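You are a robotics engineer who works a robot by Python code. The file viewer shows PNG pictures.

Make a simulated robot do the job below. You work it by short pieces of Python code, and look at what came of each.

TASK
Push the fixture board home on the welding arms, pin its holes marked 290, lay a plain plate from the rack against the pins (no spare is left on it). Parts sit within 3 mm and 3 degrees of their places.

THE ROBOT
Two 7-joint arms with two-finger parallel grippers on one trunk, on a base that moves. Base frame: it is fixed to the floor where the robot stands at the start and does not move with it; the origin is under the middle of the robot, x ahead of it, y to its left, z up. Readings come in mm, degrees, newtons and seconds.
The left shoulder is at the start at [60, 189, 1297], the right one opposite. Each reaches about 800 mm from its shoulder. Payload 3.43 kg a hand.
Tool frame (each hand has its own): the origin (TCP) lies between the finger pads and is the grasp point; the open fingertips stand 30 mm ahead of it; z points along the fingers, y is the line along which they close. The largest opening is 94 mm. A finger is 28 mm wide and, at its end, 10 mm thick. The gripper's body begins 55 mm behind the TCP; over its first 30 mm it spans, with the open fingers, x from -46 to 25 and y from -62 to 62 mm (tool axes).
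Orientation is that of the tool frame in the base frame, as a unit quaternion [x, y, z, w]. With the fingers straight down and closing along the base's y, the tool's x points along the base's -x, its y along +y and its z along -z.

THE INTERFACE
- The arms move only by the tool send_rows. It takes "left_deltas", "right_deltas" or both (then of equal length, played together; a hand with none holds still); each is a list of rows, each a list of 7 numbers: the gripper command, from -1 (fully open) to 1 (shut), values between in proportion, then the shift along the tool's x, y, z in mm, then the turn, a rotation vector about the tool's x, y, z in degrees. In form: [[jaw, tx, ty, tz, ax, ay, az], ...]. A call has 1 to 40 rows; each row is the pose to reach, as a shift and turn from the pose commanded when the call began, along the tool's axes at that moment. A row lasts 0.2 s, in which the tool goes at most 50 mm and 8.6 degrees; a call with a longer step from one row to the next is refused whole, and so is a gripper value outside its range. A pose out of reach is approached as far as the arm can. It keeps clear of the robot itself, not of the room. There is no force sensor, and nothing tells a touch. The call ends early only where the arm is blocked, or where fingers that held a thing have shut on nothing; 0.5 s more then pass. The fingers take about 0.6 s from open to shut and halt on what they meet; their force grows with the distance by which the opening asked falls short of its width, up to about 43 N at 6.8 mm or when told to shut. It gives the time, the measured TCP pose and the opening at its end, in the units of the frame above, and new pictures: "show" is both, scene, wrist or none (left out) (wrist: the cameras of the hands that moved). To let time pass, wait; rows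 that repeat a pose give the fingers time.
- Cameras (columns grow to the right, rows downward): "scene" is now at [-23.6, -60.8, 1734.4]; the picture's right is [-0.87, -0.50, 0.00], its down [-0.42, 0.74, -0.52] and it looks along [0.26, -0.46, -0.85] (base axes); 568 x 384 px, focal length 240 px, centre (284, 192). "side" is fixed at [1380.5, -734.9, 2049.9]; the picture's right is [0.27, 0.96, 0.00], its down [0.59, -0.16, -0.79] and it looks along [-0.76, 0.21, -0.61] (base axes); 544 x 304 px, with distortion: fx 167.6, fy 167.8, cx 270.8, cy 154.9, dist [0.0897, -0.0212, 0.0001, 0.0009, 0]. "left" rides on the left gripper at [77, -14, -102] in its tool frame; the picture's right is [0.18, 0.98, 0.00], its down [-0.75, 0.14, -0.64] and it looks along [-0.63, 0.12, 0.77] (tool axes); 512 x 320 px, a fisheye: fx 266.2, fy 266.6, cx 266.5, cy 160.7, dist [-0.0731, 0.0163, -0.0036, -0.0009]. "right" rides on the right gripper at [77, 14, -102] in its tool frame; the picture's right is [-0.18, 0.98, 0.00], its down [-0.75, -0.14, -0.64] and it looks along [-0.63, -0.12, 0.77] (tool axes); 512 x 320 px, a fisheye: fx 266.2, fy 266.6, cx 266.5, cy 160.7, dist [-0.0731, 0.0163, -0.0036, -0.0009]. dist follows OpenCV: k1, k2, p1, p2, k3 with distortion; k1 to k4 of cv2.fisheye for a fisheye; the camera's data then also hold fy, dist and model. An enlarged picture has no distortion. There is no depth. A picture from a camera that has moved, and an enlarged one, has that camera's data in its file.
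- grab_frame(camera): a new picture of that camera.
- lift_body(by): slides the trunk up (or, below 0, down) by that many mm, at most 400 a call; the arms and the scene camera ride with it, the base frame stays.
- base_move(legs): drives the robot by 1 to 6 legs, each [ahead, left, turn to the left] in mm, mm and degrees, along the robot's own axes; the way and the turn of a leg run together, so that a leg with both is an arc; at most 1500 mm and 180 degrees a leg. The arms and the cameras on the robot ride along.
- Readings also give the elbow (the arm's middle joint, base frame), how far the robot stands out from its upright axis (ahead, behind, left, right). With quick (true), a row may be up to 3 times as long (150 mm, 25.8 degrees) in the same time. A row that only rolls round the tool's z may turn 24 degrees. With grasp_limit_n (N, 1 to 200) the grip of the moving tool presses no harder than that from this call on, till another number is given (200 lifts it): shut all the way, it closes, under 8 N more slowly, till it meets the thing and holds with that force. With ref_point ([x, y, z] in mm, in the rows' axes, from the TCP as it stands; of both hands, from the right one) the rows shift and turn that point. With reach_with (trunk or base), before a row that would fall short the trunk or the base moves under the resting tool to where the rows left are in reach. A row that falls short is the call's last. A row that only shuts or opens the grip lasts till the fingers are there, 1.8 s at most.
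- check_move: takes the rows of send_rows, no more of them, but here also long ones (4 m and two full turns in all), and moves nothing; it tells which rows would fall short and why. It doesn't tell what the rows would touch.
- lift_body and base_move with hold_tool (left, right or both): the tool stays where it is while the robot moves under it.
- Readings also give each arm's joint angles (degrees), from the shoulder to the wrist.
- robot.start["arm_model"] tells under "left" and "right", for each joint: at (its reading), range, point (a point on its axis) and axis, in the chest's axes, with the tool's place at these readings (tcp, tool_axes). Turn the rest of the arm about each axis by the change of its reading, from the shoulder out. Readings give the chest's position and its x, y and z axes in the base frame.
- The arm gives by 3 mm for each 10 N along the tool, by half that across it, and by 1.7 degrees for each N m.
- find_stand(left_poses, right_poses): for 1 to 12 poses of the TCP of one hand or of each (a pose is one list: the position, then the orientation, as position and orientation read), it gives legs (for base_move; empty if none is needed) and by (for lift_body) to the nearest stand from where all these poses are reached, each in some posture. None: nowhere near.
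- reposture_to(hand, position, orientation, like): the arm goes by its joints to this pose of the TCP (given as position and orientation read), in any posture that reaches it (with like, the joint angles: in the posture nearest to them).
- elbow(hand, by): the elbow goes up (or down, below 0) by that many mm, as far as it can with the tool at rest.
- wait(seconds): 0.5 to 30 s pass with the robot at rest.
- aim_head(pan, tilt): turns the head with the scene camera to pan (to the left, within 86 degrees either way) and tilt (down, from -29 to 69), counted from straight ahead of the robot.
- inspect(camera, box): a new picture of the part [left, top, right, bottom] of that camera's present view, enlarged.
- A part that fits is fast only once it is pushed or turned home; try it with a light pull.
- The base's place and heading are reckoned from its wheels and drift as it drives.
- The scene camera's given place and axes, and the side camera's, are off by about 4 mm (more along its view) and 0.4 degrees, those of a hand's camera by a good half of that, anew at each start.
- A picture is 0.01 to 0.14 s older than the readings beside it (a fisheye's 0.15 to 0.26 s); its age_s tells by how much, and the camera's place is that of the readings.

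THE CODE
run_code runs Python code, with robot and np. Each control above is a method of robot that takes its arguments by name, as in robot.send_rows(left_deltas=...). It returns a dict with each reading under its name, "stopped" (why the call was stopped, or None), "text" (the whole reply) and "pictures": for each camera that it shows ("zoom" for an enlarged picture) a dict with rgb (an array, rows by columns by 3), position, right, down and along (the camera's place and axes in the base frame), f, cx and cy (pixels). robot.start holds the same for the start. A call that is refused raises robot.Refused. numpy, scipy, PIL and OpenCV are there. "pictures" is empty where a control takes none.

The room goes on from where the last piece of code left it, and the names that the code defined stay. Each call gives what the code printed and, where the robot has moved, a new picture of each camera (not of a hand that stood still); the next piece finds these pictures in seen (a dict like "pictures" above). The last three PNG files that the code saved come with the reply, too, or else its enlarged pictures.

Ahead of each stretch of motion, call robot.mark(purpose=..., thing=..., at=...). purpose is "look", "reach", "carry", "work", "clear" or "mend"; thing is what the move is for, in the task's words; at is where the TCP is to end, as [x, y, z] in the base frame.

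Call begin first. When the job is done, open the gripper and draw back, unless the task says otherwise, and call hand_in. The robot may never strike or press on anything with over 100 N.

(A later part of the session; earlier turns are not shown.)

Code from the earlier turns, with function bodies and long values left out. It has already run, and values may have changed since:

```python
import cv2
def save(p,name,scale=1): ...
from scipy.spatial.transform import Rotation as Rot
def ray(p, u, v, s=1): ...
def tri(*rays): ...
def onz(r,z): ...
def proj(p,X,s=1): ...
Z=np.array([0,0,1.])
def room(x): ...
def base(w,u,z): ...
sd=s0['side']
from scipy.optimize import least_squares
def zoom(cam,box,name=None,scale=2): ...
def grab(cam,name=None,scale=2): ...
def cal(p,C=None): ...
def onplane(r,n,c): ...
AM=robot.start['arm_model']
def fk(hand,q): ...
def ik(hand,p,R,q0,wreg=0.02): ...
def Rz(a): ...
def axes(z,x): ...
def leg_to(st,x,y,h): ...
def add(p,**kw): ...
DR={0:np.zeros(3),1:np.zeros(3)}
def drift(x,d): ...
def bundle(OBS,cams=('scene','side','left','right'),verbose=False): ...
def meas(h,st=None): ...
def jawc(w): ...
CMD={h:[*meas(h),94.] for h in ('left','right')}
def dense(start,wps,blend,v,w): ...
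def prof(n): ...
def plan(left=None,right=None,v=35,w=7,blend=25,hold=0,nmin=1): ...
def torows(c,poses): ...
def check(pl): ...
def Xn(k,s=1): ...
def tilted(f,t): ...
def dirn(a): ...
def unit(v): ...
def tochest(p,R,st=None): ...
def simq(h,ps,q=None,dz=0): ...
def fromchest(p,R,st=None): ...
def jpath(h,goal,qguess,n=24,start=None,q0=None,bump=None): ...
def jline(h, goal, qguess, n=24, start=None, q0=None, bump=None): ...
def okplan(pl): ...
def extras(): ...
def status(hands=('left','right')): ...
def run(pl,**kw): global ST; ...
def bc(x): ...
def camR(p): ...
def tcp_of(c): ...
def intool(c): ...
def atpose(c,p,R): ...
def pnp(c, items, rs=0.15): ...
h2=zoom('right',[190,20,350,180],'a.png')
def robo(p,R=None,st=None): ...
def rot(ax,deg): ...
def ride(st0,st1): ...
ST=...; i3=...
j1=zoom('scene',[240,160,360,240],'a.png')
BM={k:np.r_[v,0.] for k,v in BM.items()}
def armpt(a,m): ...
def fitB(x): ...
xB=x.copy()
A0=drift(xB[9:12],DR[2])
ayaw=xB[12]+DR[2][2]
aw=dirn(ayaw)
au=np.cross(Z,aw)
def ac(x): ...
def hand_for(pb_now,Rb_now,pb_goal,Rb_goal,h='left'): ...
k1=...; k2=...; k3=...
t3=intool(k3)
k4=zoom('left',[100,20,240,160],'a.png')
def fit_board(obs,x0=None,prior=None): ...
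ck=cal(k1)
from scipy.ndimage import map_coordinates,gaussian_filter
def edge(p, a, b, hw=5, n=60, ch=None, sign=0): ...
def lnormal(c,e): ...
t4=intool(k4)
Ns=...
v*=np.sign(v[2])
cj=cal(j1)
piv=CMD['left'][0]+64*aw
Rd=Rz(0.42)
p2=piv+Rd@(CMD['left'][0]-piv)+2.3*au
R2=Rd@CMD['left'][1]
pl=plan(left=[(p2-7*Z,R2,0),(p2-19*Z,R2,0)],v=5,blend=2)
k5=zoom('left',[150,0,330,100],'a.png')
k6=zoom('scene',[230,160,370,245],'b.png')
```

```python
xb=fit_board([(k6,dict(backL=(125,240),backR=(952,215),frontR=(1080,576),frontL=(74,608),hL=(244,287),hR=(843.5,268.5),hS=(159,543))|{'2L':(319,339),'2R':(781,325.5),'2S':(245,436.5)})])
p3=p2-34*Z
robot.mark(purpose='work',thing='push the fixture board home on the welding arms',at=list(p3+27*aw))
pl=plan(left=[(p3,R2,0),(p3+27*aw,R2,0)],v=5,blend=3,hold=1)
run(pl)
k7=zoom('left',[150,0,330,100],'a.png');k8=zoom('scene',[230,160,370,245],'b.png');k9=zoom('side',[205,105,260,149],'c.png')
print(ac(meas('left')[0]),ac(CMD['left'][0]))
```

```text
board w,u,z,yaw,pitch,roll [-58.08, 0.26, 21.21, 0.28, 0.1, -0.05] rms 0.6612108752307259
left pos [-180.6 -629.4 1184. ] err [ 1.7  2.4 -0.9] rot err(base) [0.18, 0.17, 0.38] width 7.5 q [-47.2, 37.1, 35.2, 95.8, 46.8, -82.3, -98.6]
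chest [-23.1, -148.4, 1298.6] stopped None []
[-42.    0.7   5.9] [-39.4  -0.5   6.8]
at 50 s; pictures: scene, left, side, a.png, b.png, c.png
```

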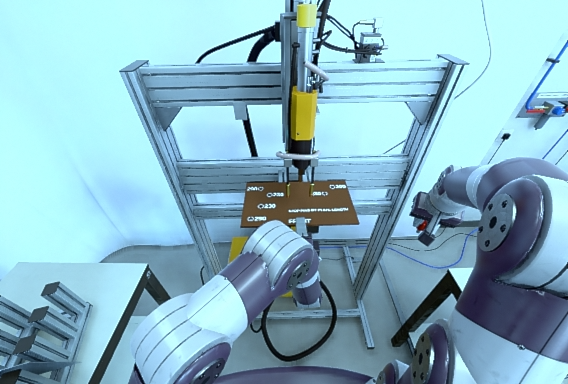

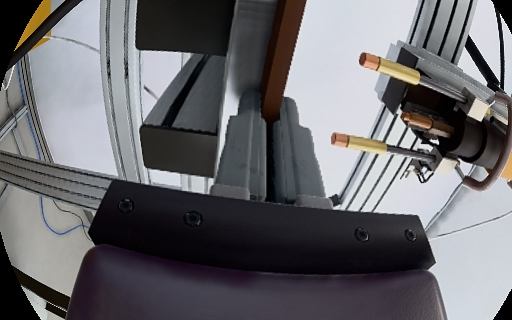

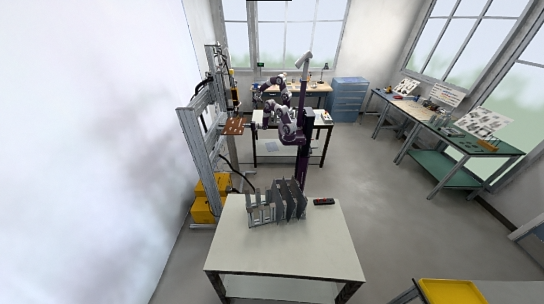

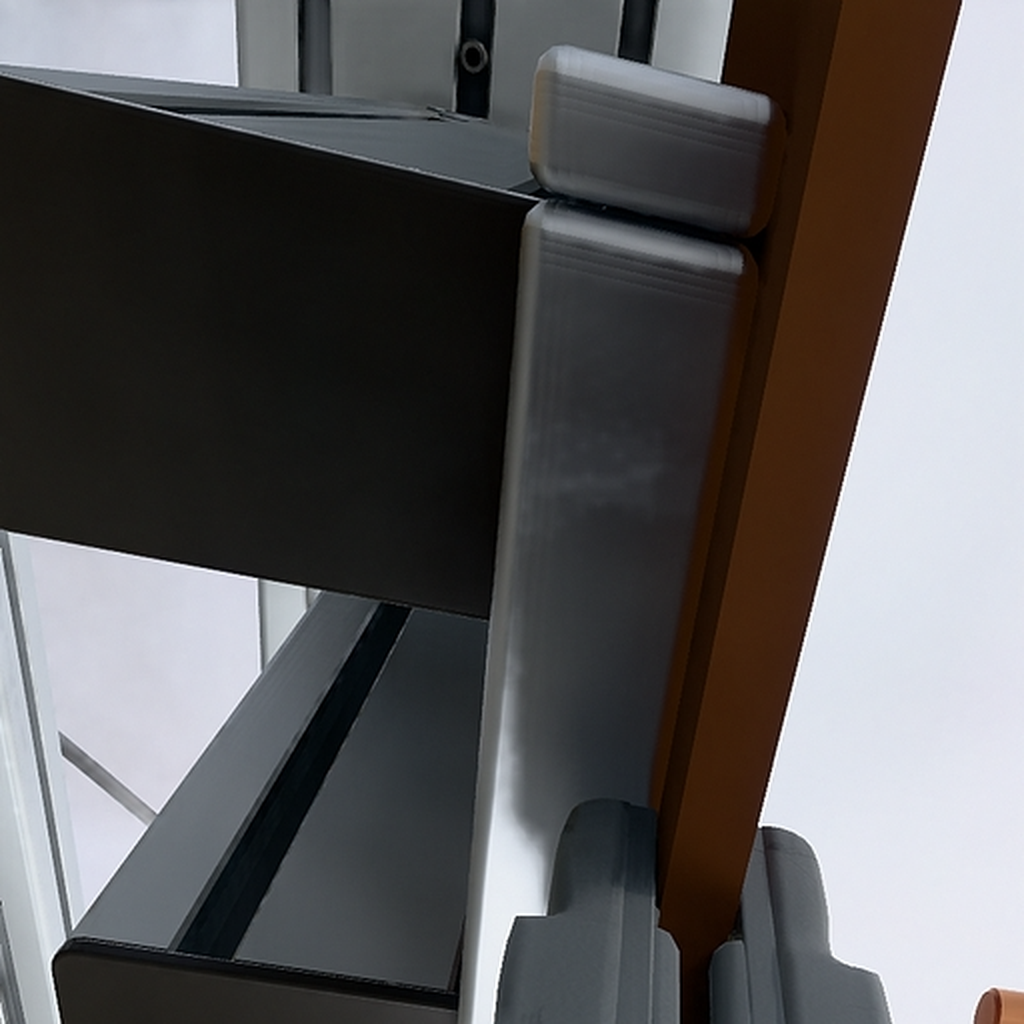

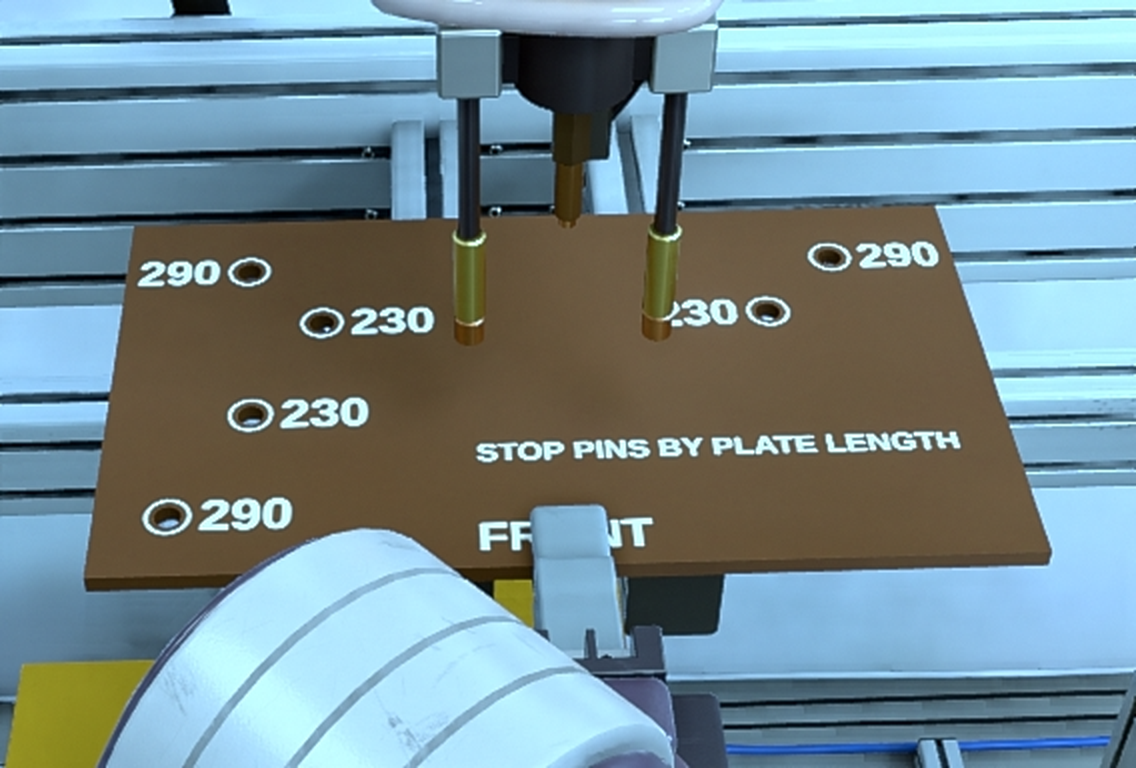

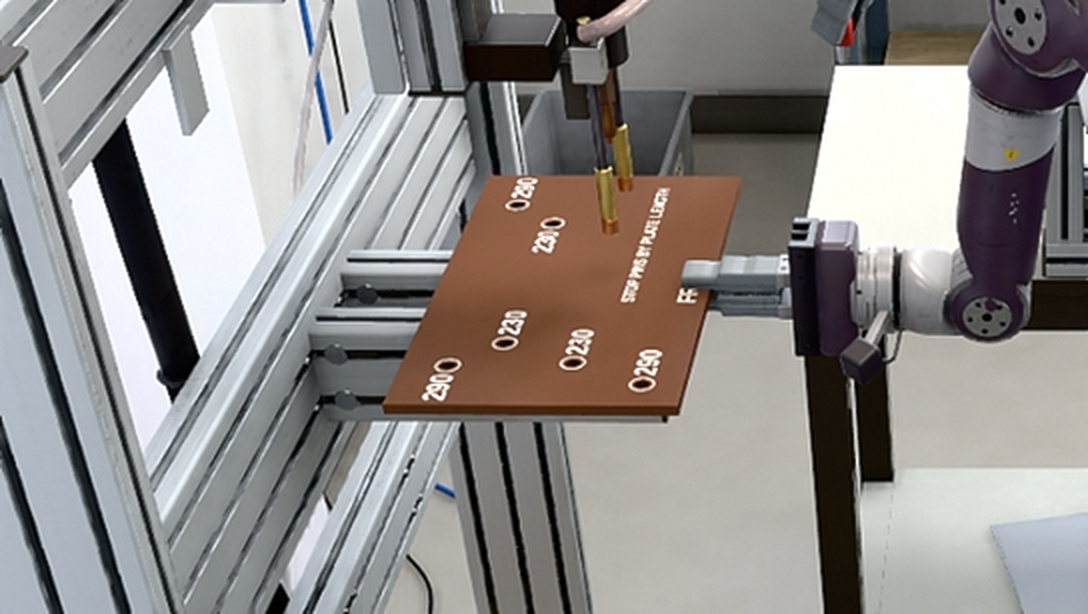

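```python
xb=fit_board([(k8,dict(backL=(134,226),backR=(935,206),frontR=(1052,553),frontL=(84,578),hL=(249.5,272),hR=(829,257),hS=(167.5,516.5))|{'2L':(322,322.5),'2R':(768,311.5),'2S':(250,415)}),
 (k9,dict(backR=(487,175),frontR=(741,177),backL=(383,404),frontL=(679,406),hR=(518,204.5),hL=(448,365.5),hS=(642,384.5))|{'2R':(553,223.5),'2L':(505.5,343),'2S':(572.5,362.5)})])
for nm,p,es in (('before',k5,[((10,61),(520,183)),((10,467),(480,555)),((60,857),(450,919))]),('now',k7,[((10,76),(520,197)),((10,532),(480,618)),((90,953),(440,1007))])):
    t=intool(p);E=[edge(p,*e) for e in es]
    for zz in (38,40,42,44,62,64,66):
        xs=[np.mean([onz(ray(t,*q,2),zz)[0] for q in e]) for e in E];print(nm,zz,np.round(xs,2),round(xs[0]-xs[1],2),round(xs[0]-xs[2],2))
```

```text
board w,u,z,yaw,pitch,roll [-34.63, 1.07, 7.37, 0.09, -0.14, 0.16] rms 0.676331538421874
before 38 [ 68.5  35.1 -11.8] 33.38 80.31
before 40 [ 68.4  34.5 -13.1] 33.86 81.46
before 42 [ 68.3  34.  -14.3] 34.34 82.6
before 44 [ 68.2  33.4 -15.6] 34.82 83.75
before 62 [ 67.4  28.3 -26.7] 39.11 94.07
before 64 [ 67.3  27.7 -27.9] 39.58 95.22
before 66 [ 67.2  27.1 -29.2] 40.06 96.37
now 38 [ 67.4  28.5 -26.2] 38.87 93.63
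now 40 [ 67.3  27.9 -27.7] 39.43 94.97
now 42 [ 67.2  27.2 -29.1] 39.98 96.3
now 44 [ 67.1  26.5 -30.6] 40.54 97.64
now 62 [ 66.1  20.6 -43.6] 45.54 109.68
now 64 [ 66.   19.9 -45. ] 46.09 111.02
now 66 [ 65.9  19.2 -46.5] 46.65 112.35
at 50 s; pictures: none, as the robot has not moved
```

```python
def armgap(p):
    t=intool(p);E=[edge(p,*e,hw=14) for e in [((10,76),(520,197)),((10,532),(480,618))]]
    E.append(edge(p,(200,956),(440,993),hw=16,sign=-1))
    return np.round([np.mean([onz(ray(t,*q,2),40)[0] for q in e]) for e in E],2).tolist()
print(armgap(k7))
run({'left':[(p3+d*aw-0.3*Z,R2,0) for d in (29,31,33,33)]})
m1=zoom('left',[150,0,330,100],'a.png');m2=zoom('side',[205,105,260,149])
print(armgap(m1),ac(meas('left')[0]),ac(CMD['left'][0]))
def shift(a,b,box):
    x0,y0,x1,y1=[int(v/2) for v in box]
    A=cv2.cvtColor(a['rgb'],cv2.COLOR_RGB2GRAY).astype(np.float32);B=cv2.cvtColor(b['rgb'],cv2.COLOR_RGB2GRAY).astype(np.float32)
    M=np.array([[1,0,x0],[0,1,y0]],np.float32)
    _,M=cv2.findTransformECC(A[y0:y1,x0:x1],B,M,cv2.MOTION_TRANSLATION)
    return np.round(2*(M[:,2]-[x0,y0]),2).tolist()
print('side shift px (0.7 mm each)',shift(k9,m2,(420,300,670,400)))
```

```text
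[67.28, 27.85, -24.35]
left pos [-180.7 -629.5 1184.1] err [ 2.7  8.1 -0.5] rot err(base) [0.18, 0.17, 0.38] width 7.5 q [-46.9, 37.5, 34.9, 95.3, 46.7, -81.9, -98.8]
chest [-22.4, -144.6, 1297.9] stopped None []
[67.18, 27.74, -24.53] [-41.9   0.6   6. ] [-33.4  -0.5   6.5]
side shift px (0.7 mm each) [0.03, -0.02]
at 51 s; pictures: scene, right, side, a.png
```

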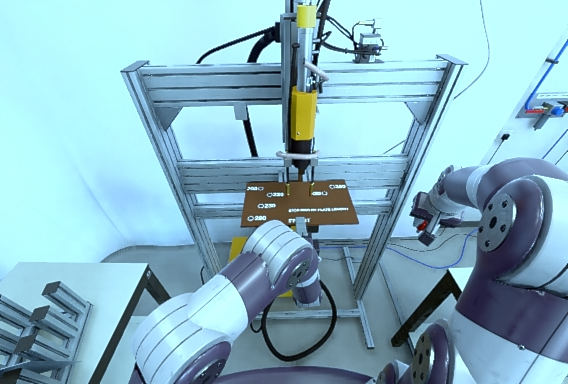

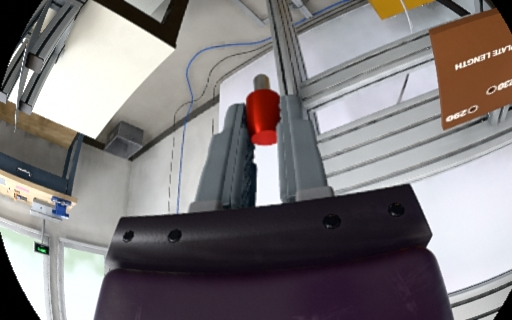

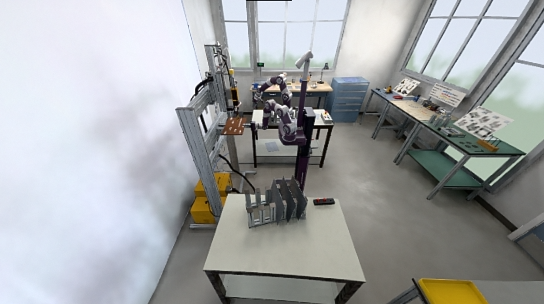

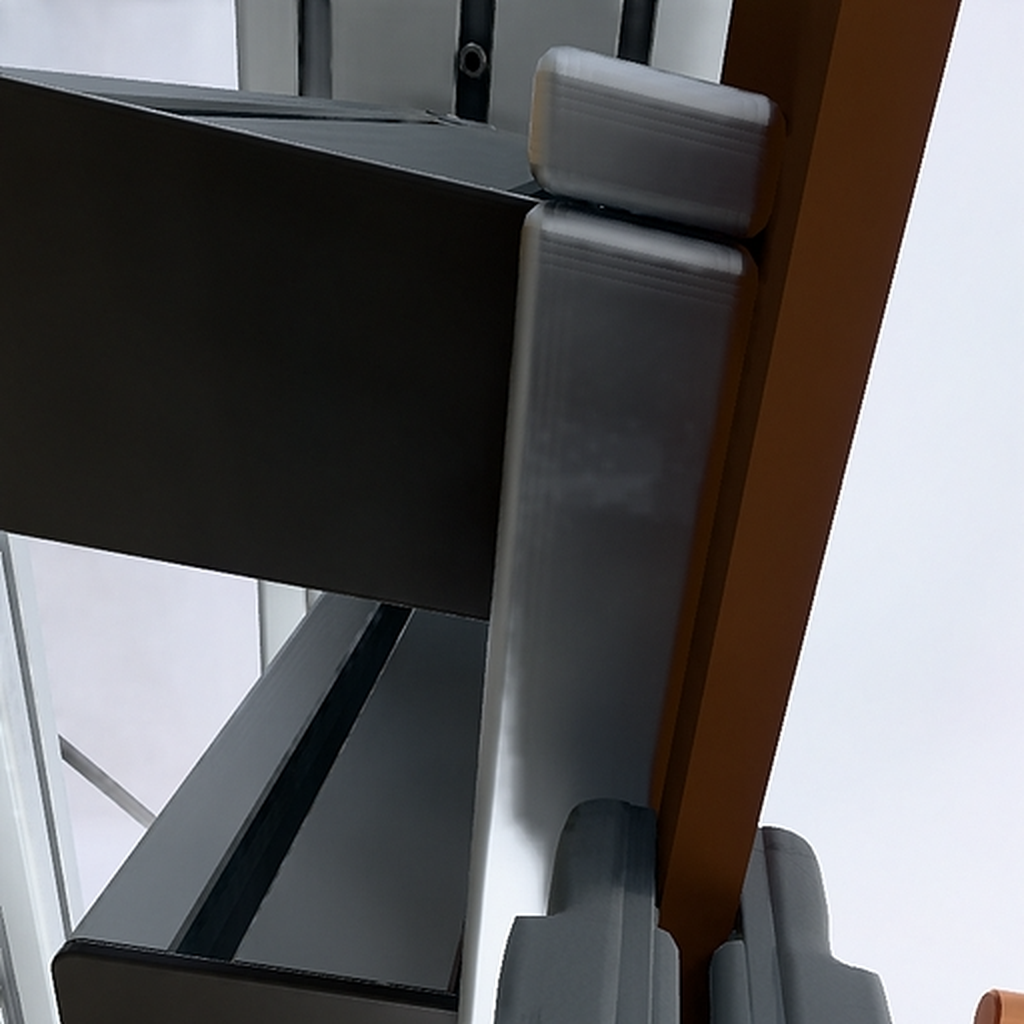

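```python
run({'left':[(p3+d*aw-0.3*Z,R2,0) for d in (29,25,22)]})
m3=zoom('left',[150,0,330,100]);m4=zoom('side',[205,105,260,149],'a.png')
print(armgap(m3),ac(meas('left')[0]),ac(CMD['left'][0]))
print('side shift px (0.7 mm each)',shift(k9,m4,(420,300,670,400)))
```

```text
left pos [-180.6 -629.3 1183.7] err [ 0.7 -2.4 -0.9] rot err(base) [-0.08, 0.04, 0.37] width 7.5 q [-47.5, 37.0, 35.4, 96.0, 47.0, -82.8, -98.4]
chest [-23.8, -151.9, 1297.8] stopped None []
[67.2, 27.73, -24.64] [-42.1   0.6   5.6] [-44.4  -0.5   6.5]
side shift px (0.7 mm each) [0.35, -0.11]
at 52 s; pictures: scene, right, side, a.png
```

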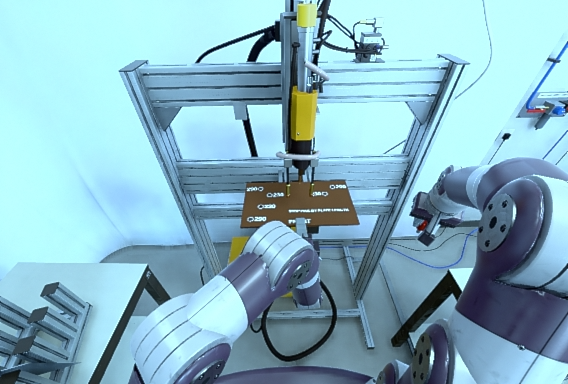

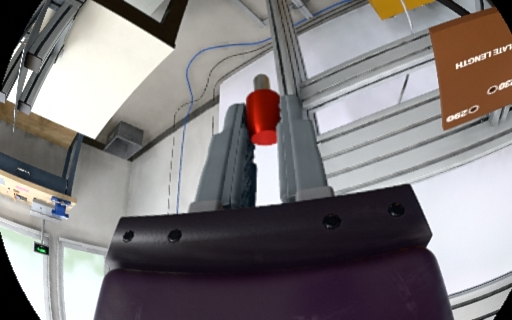

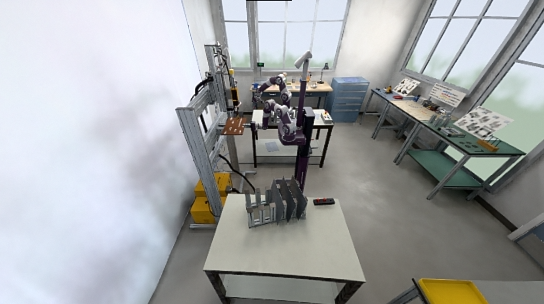

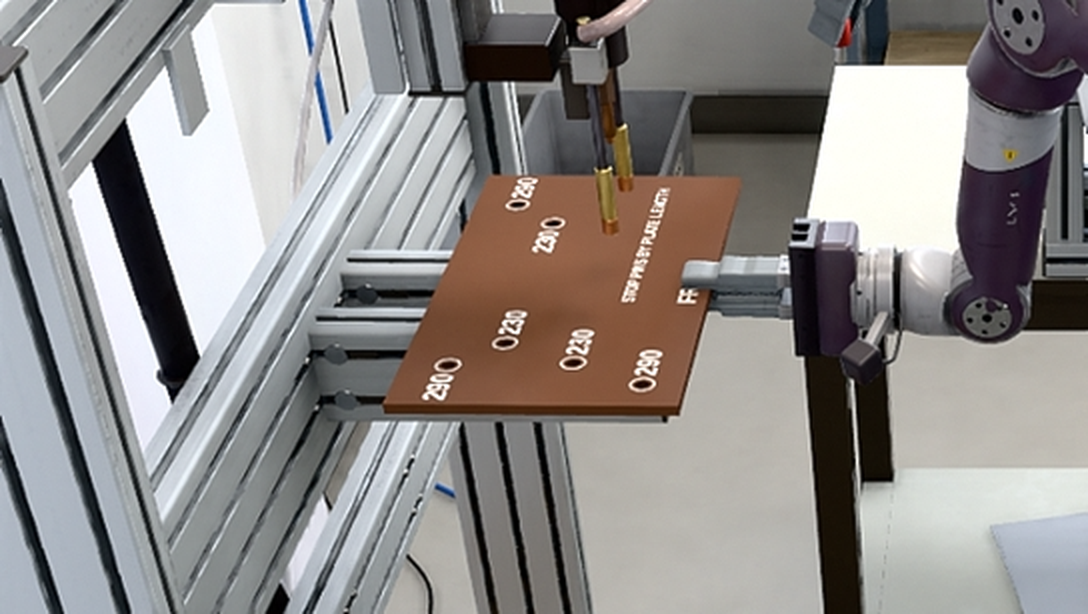

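```python
Bo=A0+xb[0]*aw+xb[1]*au+8*Z; BR=Rz(ayaw+xb[3])
def hole(k): return Bo+BR@BM[k]
print('chest',ac(np.array(ST['chest position'])),[tochest(hole(k),np.eye(3))[0] for k in ('hR','hL','hS')],[tochest(Xn(k,2),np.eye(3))[0] for k in ('p_1','p_2')])
def shoulder(h): return fromchest(np.array(AM[h]['point'][1]),np.eye(3))[0]
def azim(h,x): d=x-shoulder(h);return np.degrees(np.arctan2(d[1],d[0]))
for h,k in (('right','hR'),('left','hL'),('left','hS')):
    for t in (25,30):
        f=dirn(azim(h,hole(k)));print(k,t,round(azim(h,hole(k))-ayaw,1),*ik(h,*tochest(hole(k)-5*f+40*Z,tilted(f,t)),[0,20,10,90,0,30,0]),*ik(h,*tochest(hole(k)-5*f+85*Z,tilted(f,t)),[0,20,10,90,0,30,0]))
for k in ('p_1','p_2'):
    for t in (15,25,30):
        x=Xn(k,2);f=dirn(azim('left',x));print(k,t,round(azim('left',x),1),*ik('left',*tochest(x-5*f+11*Z,tilted(f,t)),[120,50,20,80,0,10,0]))
print('row dir',np.degrees(np.arctan2(*(Xn('p_2',2)-Xn('p_1',2))[[1,0]])))
# obstacle boxes: (centre, axes, half sizes)
def abox(w0,w1,u0,u1,z0,z1): return (A0+aw*(w0+w1)/2+au*(u0+u1)/2+Z*(z0+z1)/2,np.array([aw,au,Z]).T,np.abs([w1-w0,u1-u0,z1-z0])/2)
rx=unit(Xn('q_1f',2)-Xn('q_1n',2));ry=np.cross(Z,rx);rc=(Xn('q_1f',2)+Xn('q_1n',2))/2
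BOX={'board':abox(-35,175,-185,186,-22,12),'arms':abox(0,260,-68,68,-80,0),'legs':abox(22,38,-45,45,64,190),'gun':abox(-25,190,-55,55,150,800),'beam':abox(260,300,-500,500,-120,48),'upper':abox(260,320,-500,500,268,400),'tab':abox(255,262,165,205,218,280),'postL':abox(215,380,450,492,-1200,400),'postR':abox(215,380,-492,-450,-1200,400),
 'rack':(rc-195*ry-117*Z,np.array([rx,ry,Z]).T,np.array([148,235,119]))}
def handpts(p,R,j):
    pts=[(x,s*(j/2+y),z) for x in(-14,14) for s in(-1,1) for y in(0,12) for z in(30,0,-40)]+[(x,y,z) for x in(-46,25) for y in(-52,0,52) for z in(-55,-100)]+[(x,y,z) for x in(70,105) for y in(-32,32) for z in(-95,-135)]+[(45*np.cos(a),45*np.sin(a),z) for a in np.arange(8)*np.pi/4 for z in(-140,-205,-240)]
    return p+np.array(pts)@R.T
def clearance(ps,extra=None,skip=()):
    out={}
    for n,(c,A,hs) in BOX.items():
        if n in skip: continue
        ds=[]
        for p,R,j in ps:
            P_=handpts(p,R,j)
            if extra is not None: P_=np.r_[P_,p+extra@R.T]
            ds.append(np.linalg.norm(np.maximum(np.abs((P_-c)@A)-hs,0),axis=1).min())
        if min(ds)<120: out[n]=(round(min(ds)),int(np.argmin(ds)))
    print(out)
```

```text
chest [-541.1   59.7  119.7] [array([ 677.9, -201.9, -109.9]), array([ 682.6,   58. , -110.3]), array([ 537.6,   85.8, -110.7])] [array([-161.4,  679.2, -405.9]), array([-215.9,  674.8, -406. ])]
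hR 25 -0.1 [ 1.2 48.1  2.3 60.8 -0.1 43.7  0.1] 0.011859019802430435 [ 1.2 47.4 -0.5 57.  -0.1 51.1  0.1] 0.015477512802755071
hR 30 -0.1 [ 1.2 43.9  5.1 66.6 -0.1 34.2  0.1] 0.007407256547513692 [ 1.2 42.6  2.3 63.7 -0.1 41.3  0.1] 0.009697299756763403
hL 25 -10.7 [-11.9  54.   -0.5  53.4   0.1  48.   -0. ] 0.017870388699578556 [-11.9  57.3 -12.1  55.3   0.1  54.   -0. ] 2.654095644150721
hL 30 -10.7 [-11.9  49.1   2.7  60.3   0.1  37.9  -0.1] 0.01105874647630915 [-11.9  48.1  -0.1  56.8   0.1  45.1  -0.1] 0.014412391199397813
hS 25 -11.1 [-12.2  19.3  14.5  96.6   0.2  24.6  -0.1] 0.0018264545359609203 [-12.2  17.   11.1  94.6   0.1  32.3  -0.1] 0.0010264993384456174
hS 30 -11.1 [-12.2  16.7  16.6 100.    0.2  16.7  -0.2] 0.0033575984170821876 [-12.2  14.1  13.   98.4   0.2  24.4  -0.1] 0.002298945643347942
p_1 15 13.9 [114.2  72.9  14.9  61.5   0.1  15.8  -0.1] 0.0063252090076723125
p_1 25 13.9 [114.2  68.6  20.6  67.5  -0.9  -1.5   0.9] 0.00634483683368724
p_1 30 13.9 [114.2  67.2  23.4  69.3  -0.1  -9.8   0.2] 0.002975993877229798
p_2 15 19.2 [119.5  77.6  11.2  55.5   0.1  20.8  -0. ] 0.009846678405512612
p_2 25 19.2 [119.5  72.3  17.4  62.5   0.3   2.9  -0.3] 0.004339984822890253
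p_2 30 19.2 [119.5  70.8  20.2  64.8  -0.2  -5.6   0.2] 0.003260432120768092
row dir 84.30135100179058
at 52 s; pictures: none, as the robot has not moved
```

```python
pn=p3+25*aw-0.3*Z
pinL=Xn('p_1',2).copy();pinL[2]=868
fL=dirn(azim('left',pinL));RPL=tilted(fL,30)
hovL=pinL-7*fL+(36.6+45)*Z-8*fL
back=(pn-38*aw,R2,30)
sh=shoulder('left');fm=dirn(azim('left',pinL)-2);mid=np.r_[(sh+480*fm)[:2],1165]
wl,q1=jline('left',(mid,tilted(fm,50),38),[112,30,35,100,0,-25,0],start=back,bump=(0,25));print(q1)
fH=dirn(azim('right',hole('hR')));RH=tilted(fH,25)
hovR=hole('hR')-5*fH+(36.6+50)*Z
save_cmd=list(CMD['left']);CMD['left']=[pn,R2,30]
pl=plan(left=[back]+wl+[(hovL,RPL,38)],right=[(hovR,RH,0)],v=48,w=8,blend=18)
CMD['left']=save_cmd
clearance(pl['left']);clearance(pl['right'])
print(simq('left',pl['left'])[::3])
okplan(pl)
```

```text
[112.3  15.7  32.6 108.5  -0.1 -26.6   0.1]
{'board': (0, 0), 'arms': (9, 3), 'legs': (49, 3), 'gun': (88, 4), 'rack': (62, 25)}
{'board': (49, 33), 'arms': (78, 33), 'legs': (44, 31), 'gun': (22, 33), 'beam': (102, 33)}
[[-48.8  36.1  36.   97.3  47.9 -83.6 -97.8   0. ]
 [-40.3  30.3  38.2 103.1  47.7 -81.8 -88.4   0. ]
 [-21.2  24.8  38.5 106.7  42.1 -75.1 -76.9   0. ]
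 [ -1.8  20.3  38.3 109.4  36.2 -68.  -65.7   0. ]
 [ 17.8  16.8  37.9 111.1  30.1 -60.6 -54.6   0. ]
 [ 37.5  14.4  37.3 111.9  23.9 -53.3 -43.5   0. ]
 [ 56.9  13.3  36.5 111.8  17.7 -46.2 -32.3   0. ]
 [ 76.   13.1  35.7 111.1  11.5 -39.4 -21.2   0. ]
 [ 94.6  13.9  34.5 109.8   5.5 -32.8 -10.3   0. ]
 [112.2  17.   33.2 107.1  -0.1 -26.4   0.    0. ]
 [113.7  42.1  31.4  88.   -0.4 -17.7   0.4   0. ]
 [114.2  56.5  27.5  75.7  -0.1  -9.6   0.2   0. ]]
34 rows; every row is in reach
at 52 s; pictures: scene, side
```

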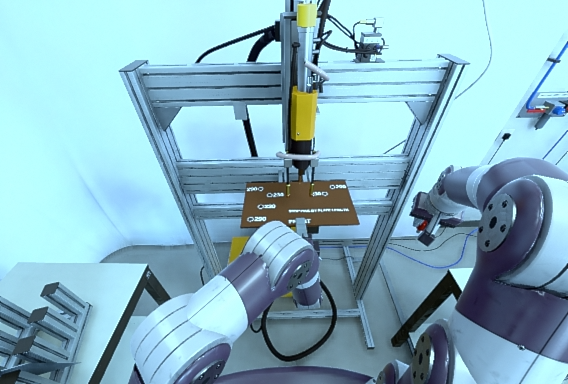

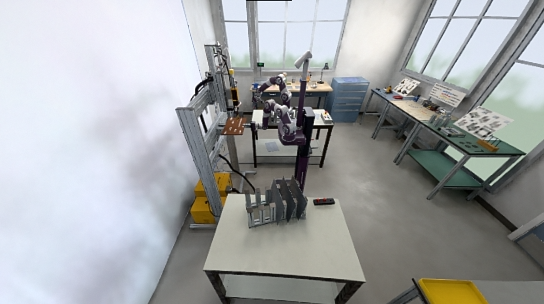

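```python
def keep_behind(wl,wmax,h='left',soft=12):
    sh=shoulder(h);out=[]
    for p,R,j in wl:
        d=(p-sh)*[1,1,0];r=np.linalg.norm(d);c=d@aw/r
        if c>0.2:
            rmax=(wmax-ac(sh)[0])/c
            r2=-soft*np.log(np.exp(-r/soft)+np.exp(-rmax/soft));p=p+d/r*(r2-r)
        out.append((p,R,j))
    return out
back=(pn-45*aw,R2,30)
wl,q1=jline('left',(mid,tilted(fm,50),38),[112,30,35,100,0,-25,0],start=back,bump=(0,25))
wl=keep_behind(wl,-92)
CMD['left']=[pn,R2,30]
pl=plan(left=[back]+wl+[(hovL,RPL,38)],right=[(hovR,RH,0)],v=48,w=8,blend=14)
CMD['left']=save_cmd
for p,R,j in pl['left'][:10]:
    hp=np.array([ac(x) for x in handpts(p,R,j)]);print(ac(p),'front-most',round(hp[:,0].max(),1),round(np.degrees(Rot.from_matrix(R2.T@R).magnitude()),1))
clearance(pl['left'][2:]);okplan(pl)
```

```text
[-53.3  -0.5   6.5] front-most -22.9 0.0
[-77.1   0.    6.5] front-most -46.8 0.1
[-89.7  30.6   7.8] front-most -59.1 3.5
[-92.4  78.1  10. ] front-most -60.5 9.4
[-92.1 125.8  12.4] front-most -59.2 16.1
[-92.  173.4  14.8] front-most -58.7 23.3
[-92.  221.1  17.1] front-most -58.8 30.9
[-92.  268.8  19.1] front-most -57.6 38.6
[-92.  316.5  20.6] front-most -56.4 46.3
[-92.1 364.2  21.7] front-most -55.2 53.7
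{'board': (24, 0), 'arms': (59, 0), 'legs': (86, 0), 'gun': (119, 1), 'rack': (63, 22)}
33 rows; every row is in reach
at 52 s; pictures: scene, side
```

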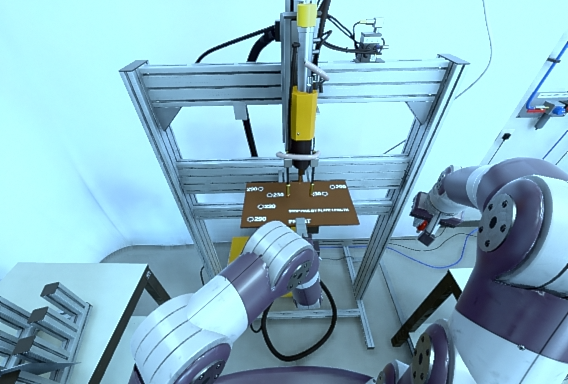

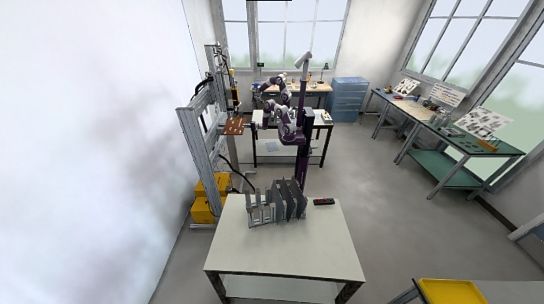

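```python
robot.mark(purpose='clear',thing='fixture board',at=list(back[0]))
ok=run({'left':[(pn,R2,0),(pn,R2,30)]})
if ok and ST['left_gripper_width']>25:
    robot.mark(purpose='carry',thing='first pin to the right 290 hole; left hand reaches for the second pin',at=list(hovR))
    run(pl)
    n1=zoom('right',[190,20,350,180],'a.png');n2=zoom('left',[180,0,350,170],'b.png');n3=zoom('scene',[230,140,390,245],'c.png');n4=zoom('side',[205,105,260,149])
    print('board shift',shift(k9,n4,(420,300,670,400)))
```

```text
left pos [-179.7 -629.  1185.6] err [2.2 0.8 1. ] rot err(base) [-0.15, 0.13, 0.46] width 29.5 q [-47.2, 36.9, 35.2, 95.9, 46.9, -82.5, -98.7]
chest [-22.0, -148.0, 1297.6] stopped None []
NOTE clock: 59.6
left_position: [648.3, -117.8, 1001.9]
left_orientation: [-0.115, 0.947, 0.038, 0.298]
left_gripper_width: 38.7
left_joint angles: [114.4, 43.2, 33.7, 84.4, -0.2, -16.2, 0.0]
left_elbow: [414.7, -173.7, 1413.9]
right_position: [-346.5, -768.0, 1273.5]
right_orientation: [0.762, 0.611, -0.168, 0.133]
right_gripper_width: 0.1
right_joint angles: [1.9, 46.0, -0.5, 59.2, -0.4, 50.6, 0.6]
right_elbow: [-271.4, -416.6, 1495.7]
left joints allow a turn about the tool's z of: [170.0, -170.0]
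right joints allow a turn about the tool's z of: [170.0, -170.0]
trunk travel left (down, up): [-870.0, 120.0]
robot x, y, heading: [-19.5, -147.4, -100.3]
stands out: [694.0, 256.0, 690.0, 264.0]
chest position: [-19.3, -148.9, 1297.3]
chest axes: [[-0.179, -0.9839, -0.0006], [0.9839, -0.179, -0.0007], [0.0006, -0.0007, 1.0]]
head pan, tilt: [-3.0, 42.0]
stopped in row 31 (right hand): the held thing left the tool; the commanded pose is now the measured one
left pos [ 648.3 -117.8 1001.9] err [-11.3  -0.4  52.3] rot err(base) [1.38, -4.77, -0.04] width 38.7 q [114.4, 43.2, 33.7, 84.4, -0.2, -16.2, 0.0]
right pos [-346.5 -768.  1273.5] err [-4.   9.6  0.8] rot err(base) [0.28, 0.09, -1.04] width 0.1 q [1.9, 46.0, -0.5, 59.2, -0.4, 50.6, 0.6]
chest [-19.3, -148.9, 1297.3] stopped stopped in row 31 (right hand): the held thing left the tool; the commanded pose is now the measured one ['stopped in row 31 (right hand): the held thing left the tool; the commanded pose is now the measured one']
board shift [0.12, 0.1]
at 62 s; pictures: scene, right, left, side, a.png, b.png, c.png
```

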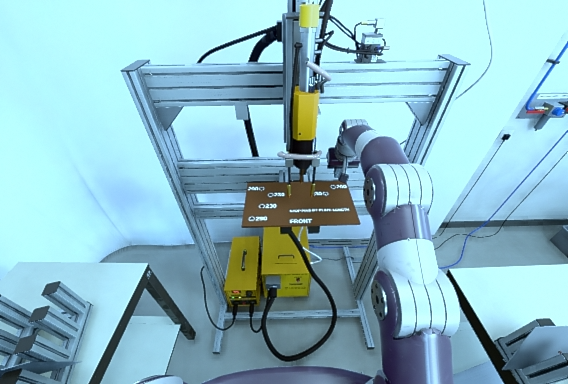

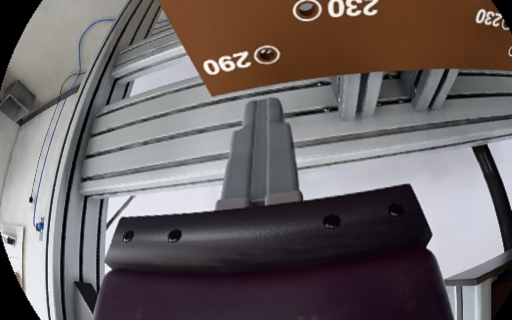

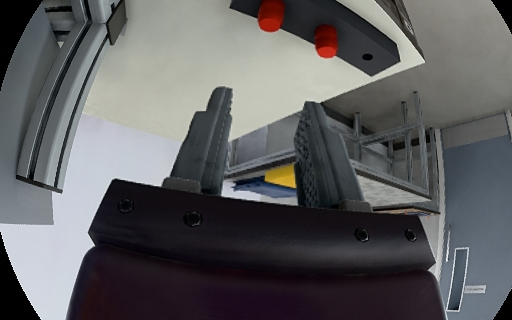

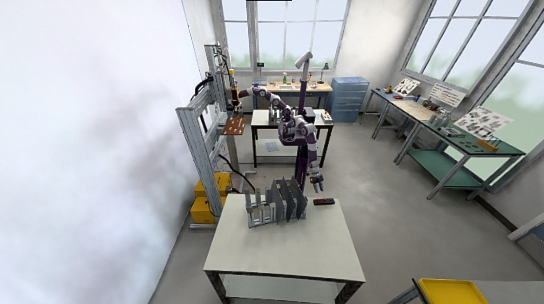

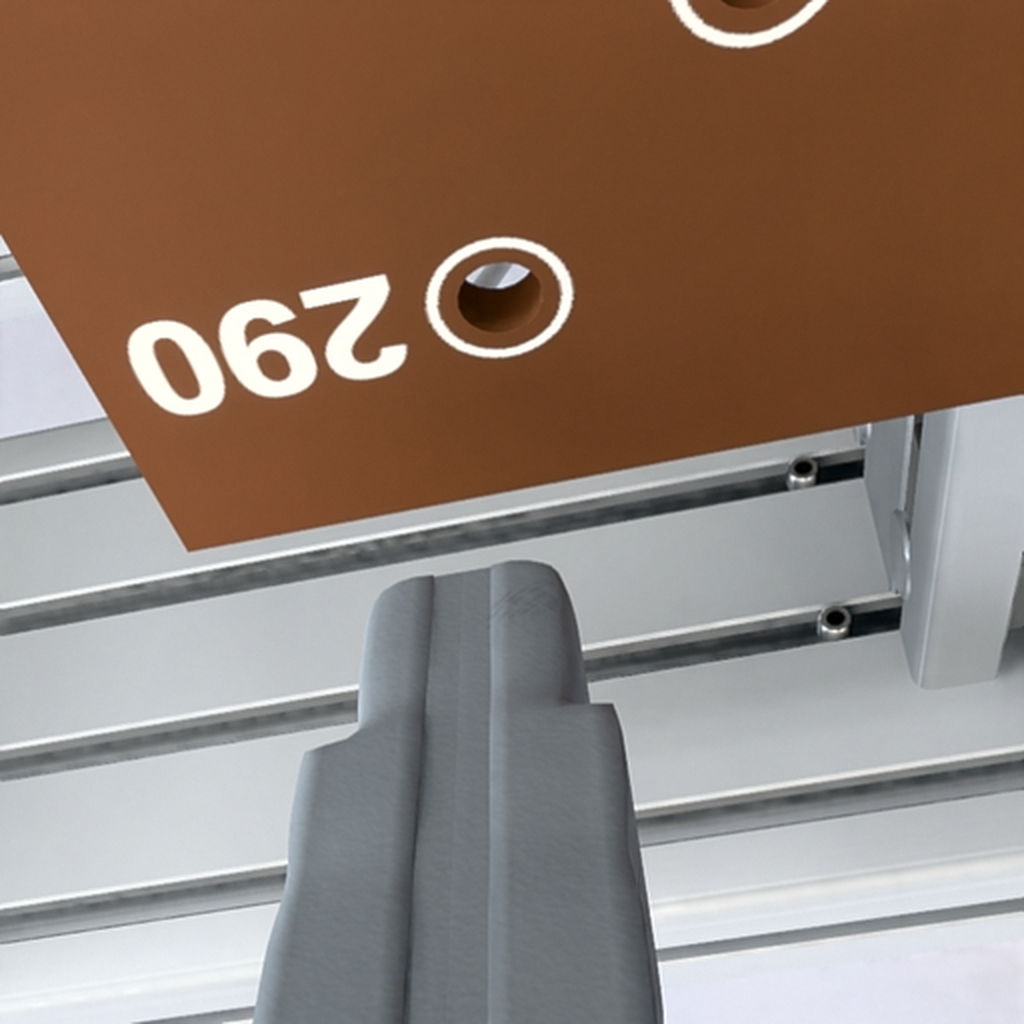

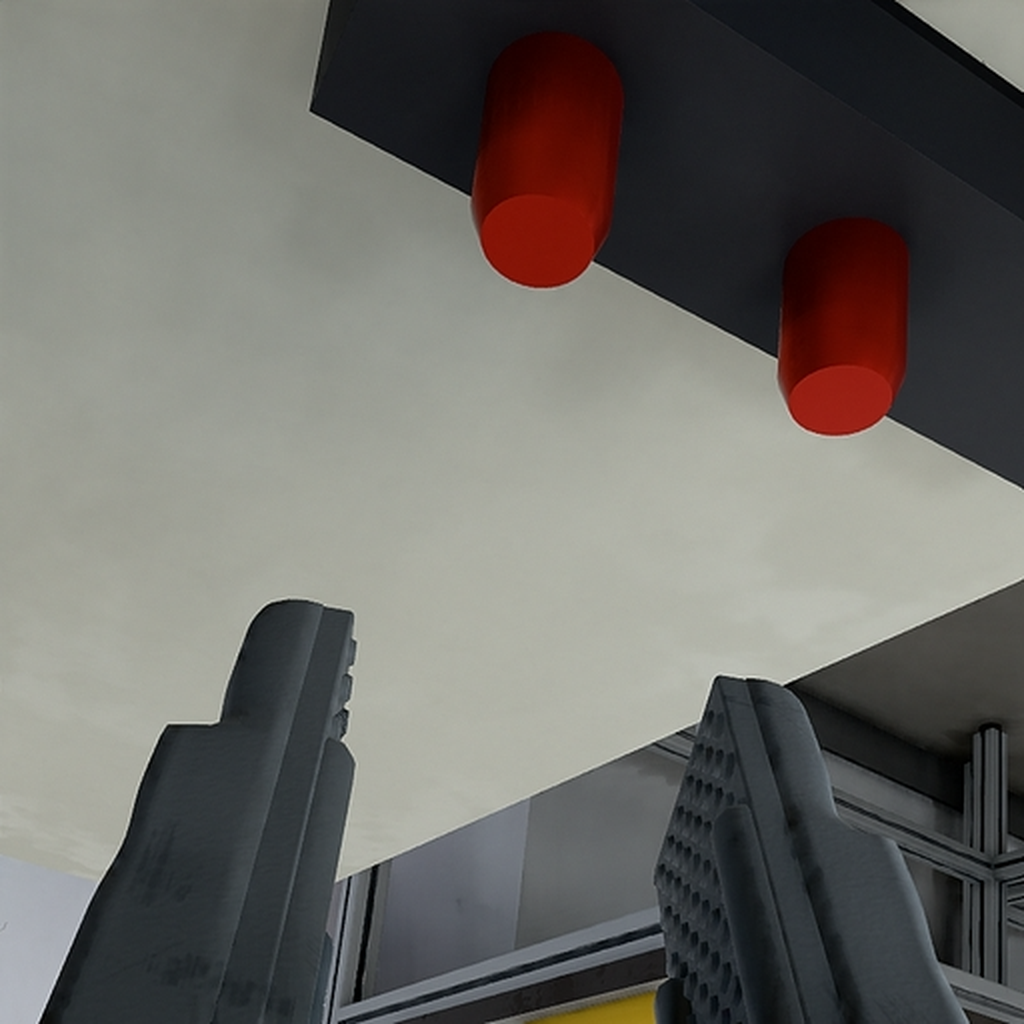

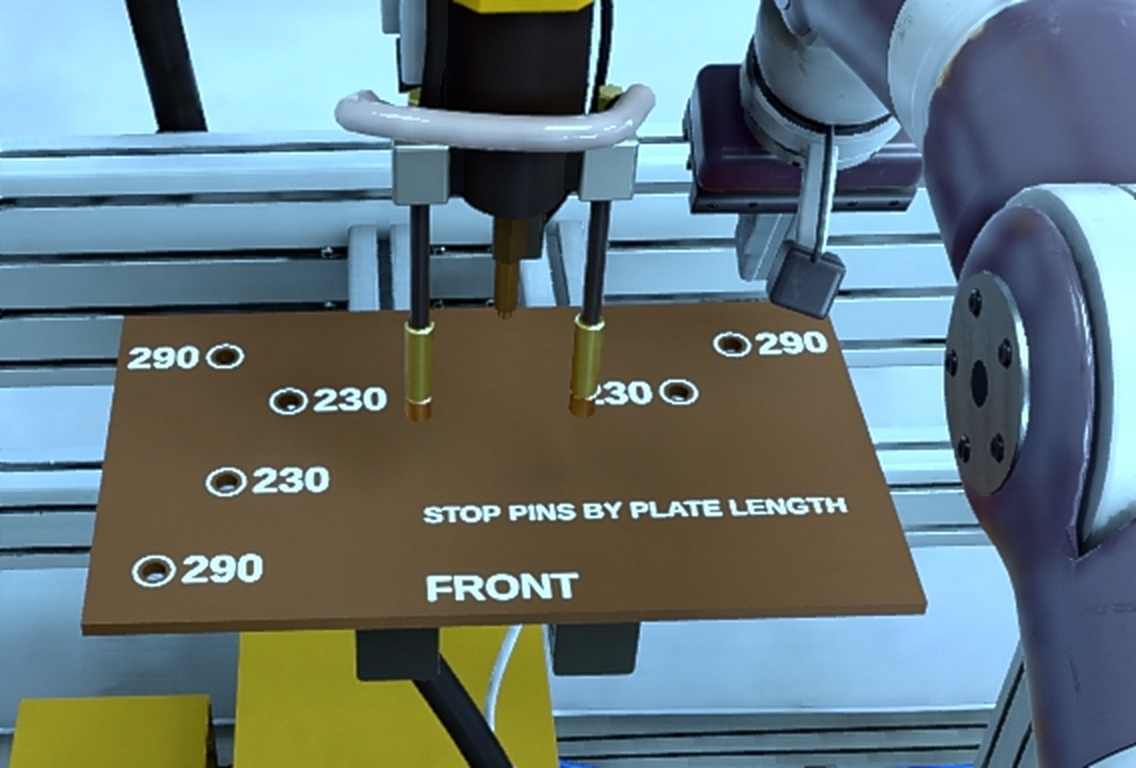

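```python
print([round(j,2) for _,_,j in pl['right']])
for h in CMD: CMD[h]=[*meas(h),38 if h=='left' else 0]
o1=zoom('scene',[190,215,430,384],'a.png');o2=zoom('side',[180,135,300,215],'b.png');o3=grab('right','c.png')
```

```text
[np.float64(0.0), np.float64(0.0), np.float64(0.0), np.float64(0.0), np.float64(0.0), np.float64(0.0), np.float64(0.0), np.float64(0.0), np.float64(0.0), np.float64(0.0), np.float64(0.0), np.float64(0.0), np.float64(0.0), np.float64(0.0), np.float64(0.0), np.float64(0.0), np.float64(0.0), np.float64(0.0), np.float64(0.0), np.float64(0.0), np.float64(0.0), np.float64(0.0), np.float64(0.0), np.float64(0.0), np.float64(0.0), np.float64(0.0), np.float64(0.0), np.float64(0.0), np.float64(0.0), np.float64(0.0), np.float64(0.0), np.float64(0.0), np.float64(0.0)]
at 62 s; pictures: a.png, b.png, c.png
```

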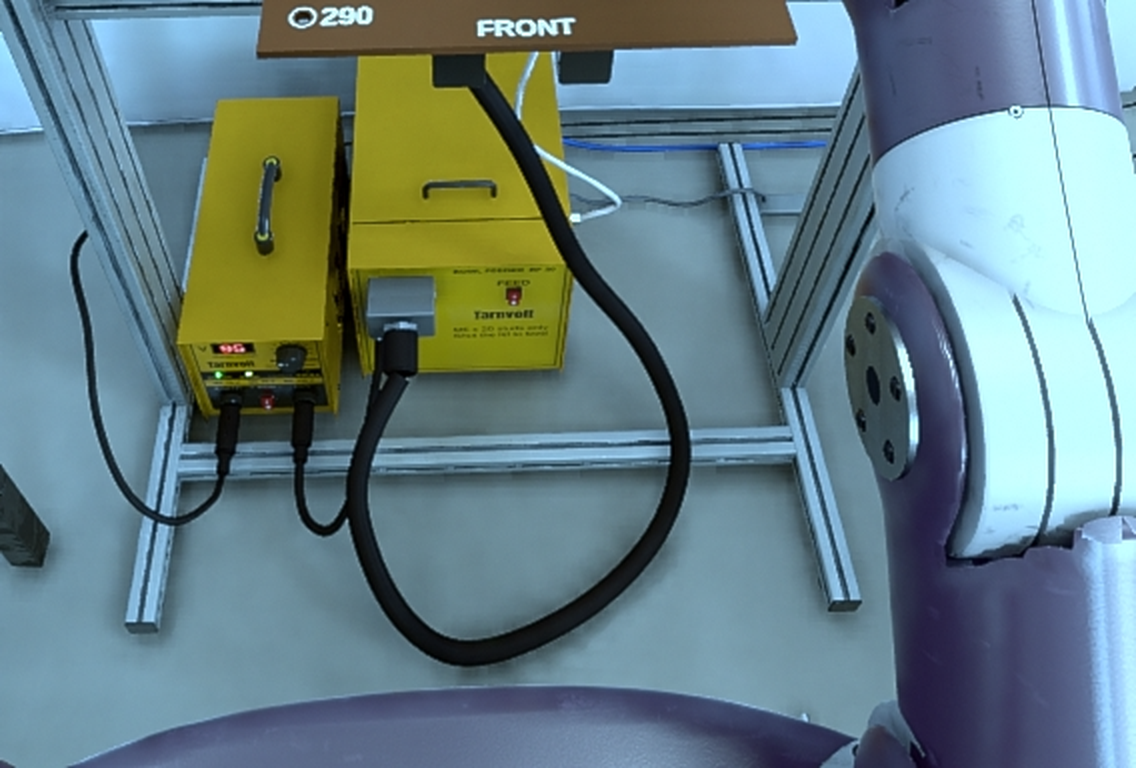

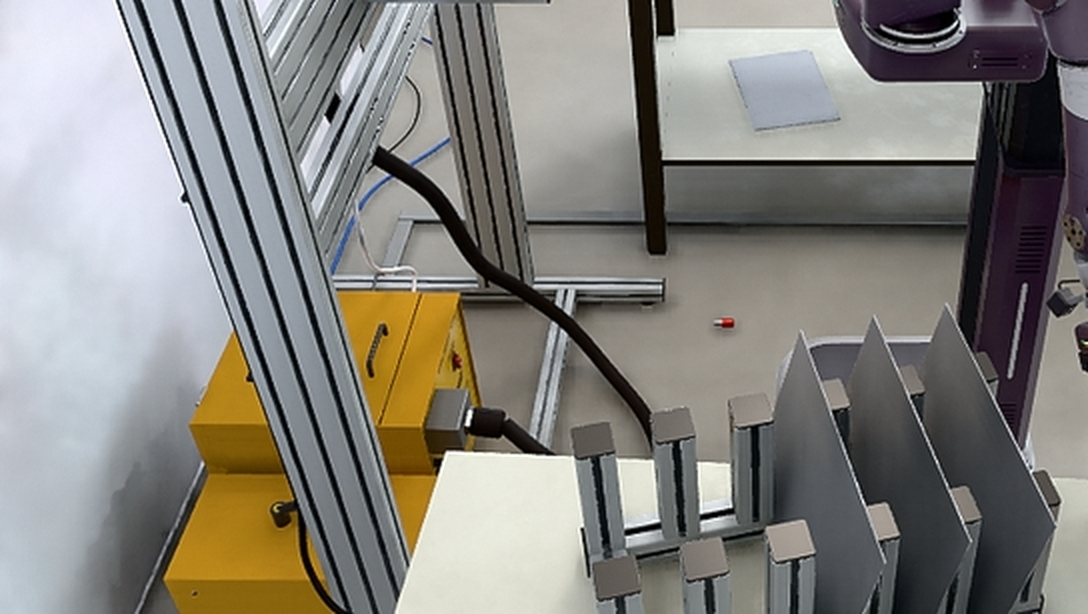

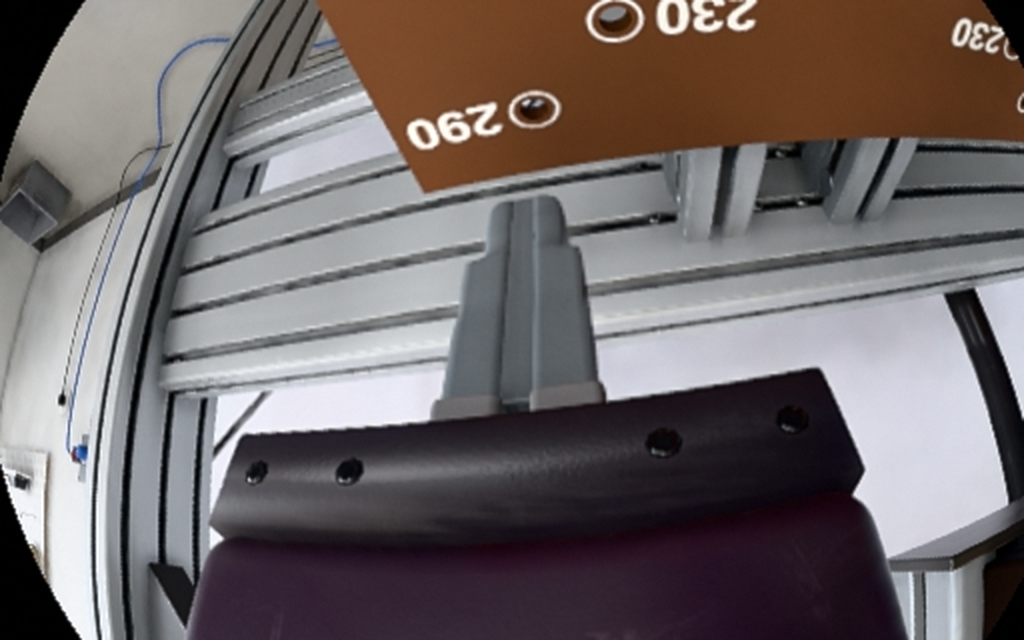

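```python
uv=proj(cal(dict(sd,cam='side')),onz(ray(cal(o2),724,323,2),10));print(uv)
o4=zoom('side',[uv[0]-20,uv[1]-12,uv[0]+20,uv[1]+12],'a.png')
o5=zoom('scene',[335,350,385,384],'b.png')
x=onz(ray(cal(o2),726,323,2),10);print('pin true',x,room(x),'odom',drift(x,DR[2]),tochest(drift(x,DR[2]),np.eye(3))[0])
def remap(src,dst):
    # view src (same camera) as dst, both in tool frame
    a,b=intool(src),intool(dst);Hh,Ww=dst['rgb'].shape[:2]
    uu,vv=np.meshgrid(np.arange(Ww),np.arange(Hh));c=np.stack([(uu-b['cx'])/b['f'],(vv-b['cy'])/b['f'],np.ones_like(uu)],-1).astype(float)
    K=np.array([[a['f'],0,a['cx']],[0,a['fy'],a['cy']],[0,0,1.]])
    m=cv2.fisheye.projectPoints(c.reshape(-1,1,3),np.zeros(3),np.zeros(3),K,np.array(a['dist'],float))[0].reshape(Hh,Ww,2).astype(np.float32)
    return cv2.remap(src['rgb'],m[...,0],m[...,1],cv2.INTER_CUBIC)
save(np.hstack([h2['rgb'][180:440,130:350],remap(i3,h2)[180:440,130:350]]),'c.png',2.5)
t=intool(h2);Y=np.array([0,1.,0])
for n,uv in dict(top=(484,788),top_near=(480,746),top_far=(488,829),head_bottom_near=(462,511),tip_near=(458,419)).items():
    o,d=ray(t,*uv,2);print(n,onplane((o,d),Y,-0.6),d)
a,b=ray(t,378,620,2)[1],ray(t,566,600,2)[1];dist=10/np.sin(np.arccos(a@b)/2);print('mid',t['position']+unit(a+b)*dist)
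```

```text
[264.1 176.7]
pin true [-592.9 -290.8   10. ] [ 440.4 -492.1   10. ] odom [-533.1 -390.3   10. ] [  330.3  -461.5 -1287.4]
top [ 3.  -0.6  7.9] [-0.6 -0.1  0.8]
top_near [ 5.1 -0.6 11.8] [-0.5 -0.1  0.8]
top_far [ 0.9 -0.6  4.2] [-0.6 -0.1  0.8]
head_bottom_near [15.9 -0.6 39.7] [-0.4 -0.1  0.9]
tip_near [19.5 -0.6 55.8] [-0.3 -0.1  0.9]
mid [ 6.6 -1.3 35.7]
at 62 s; pictures: a.png, b.png, c.png
```

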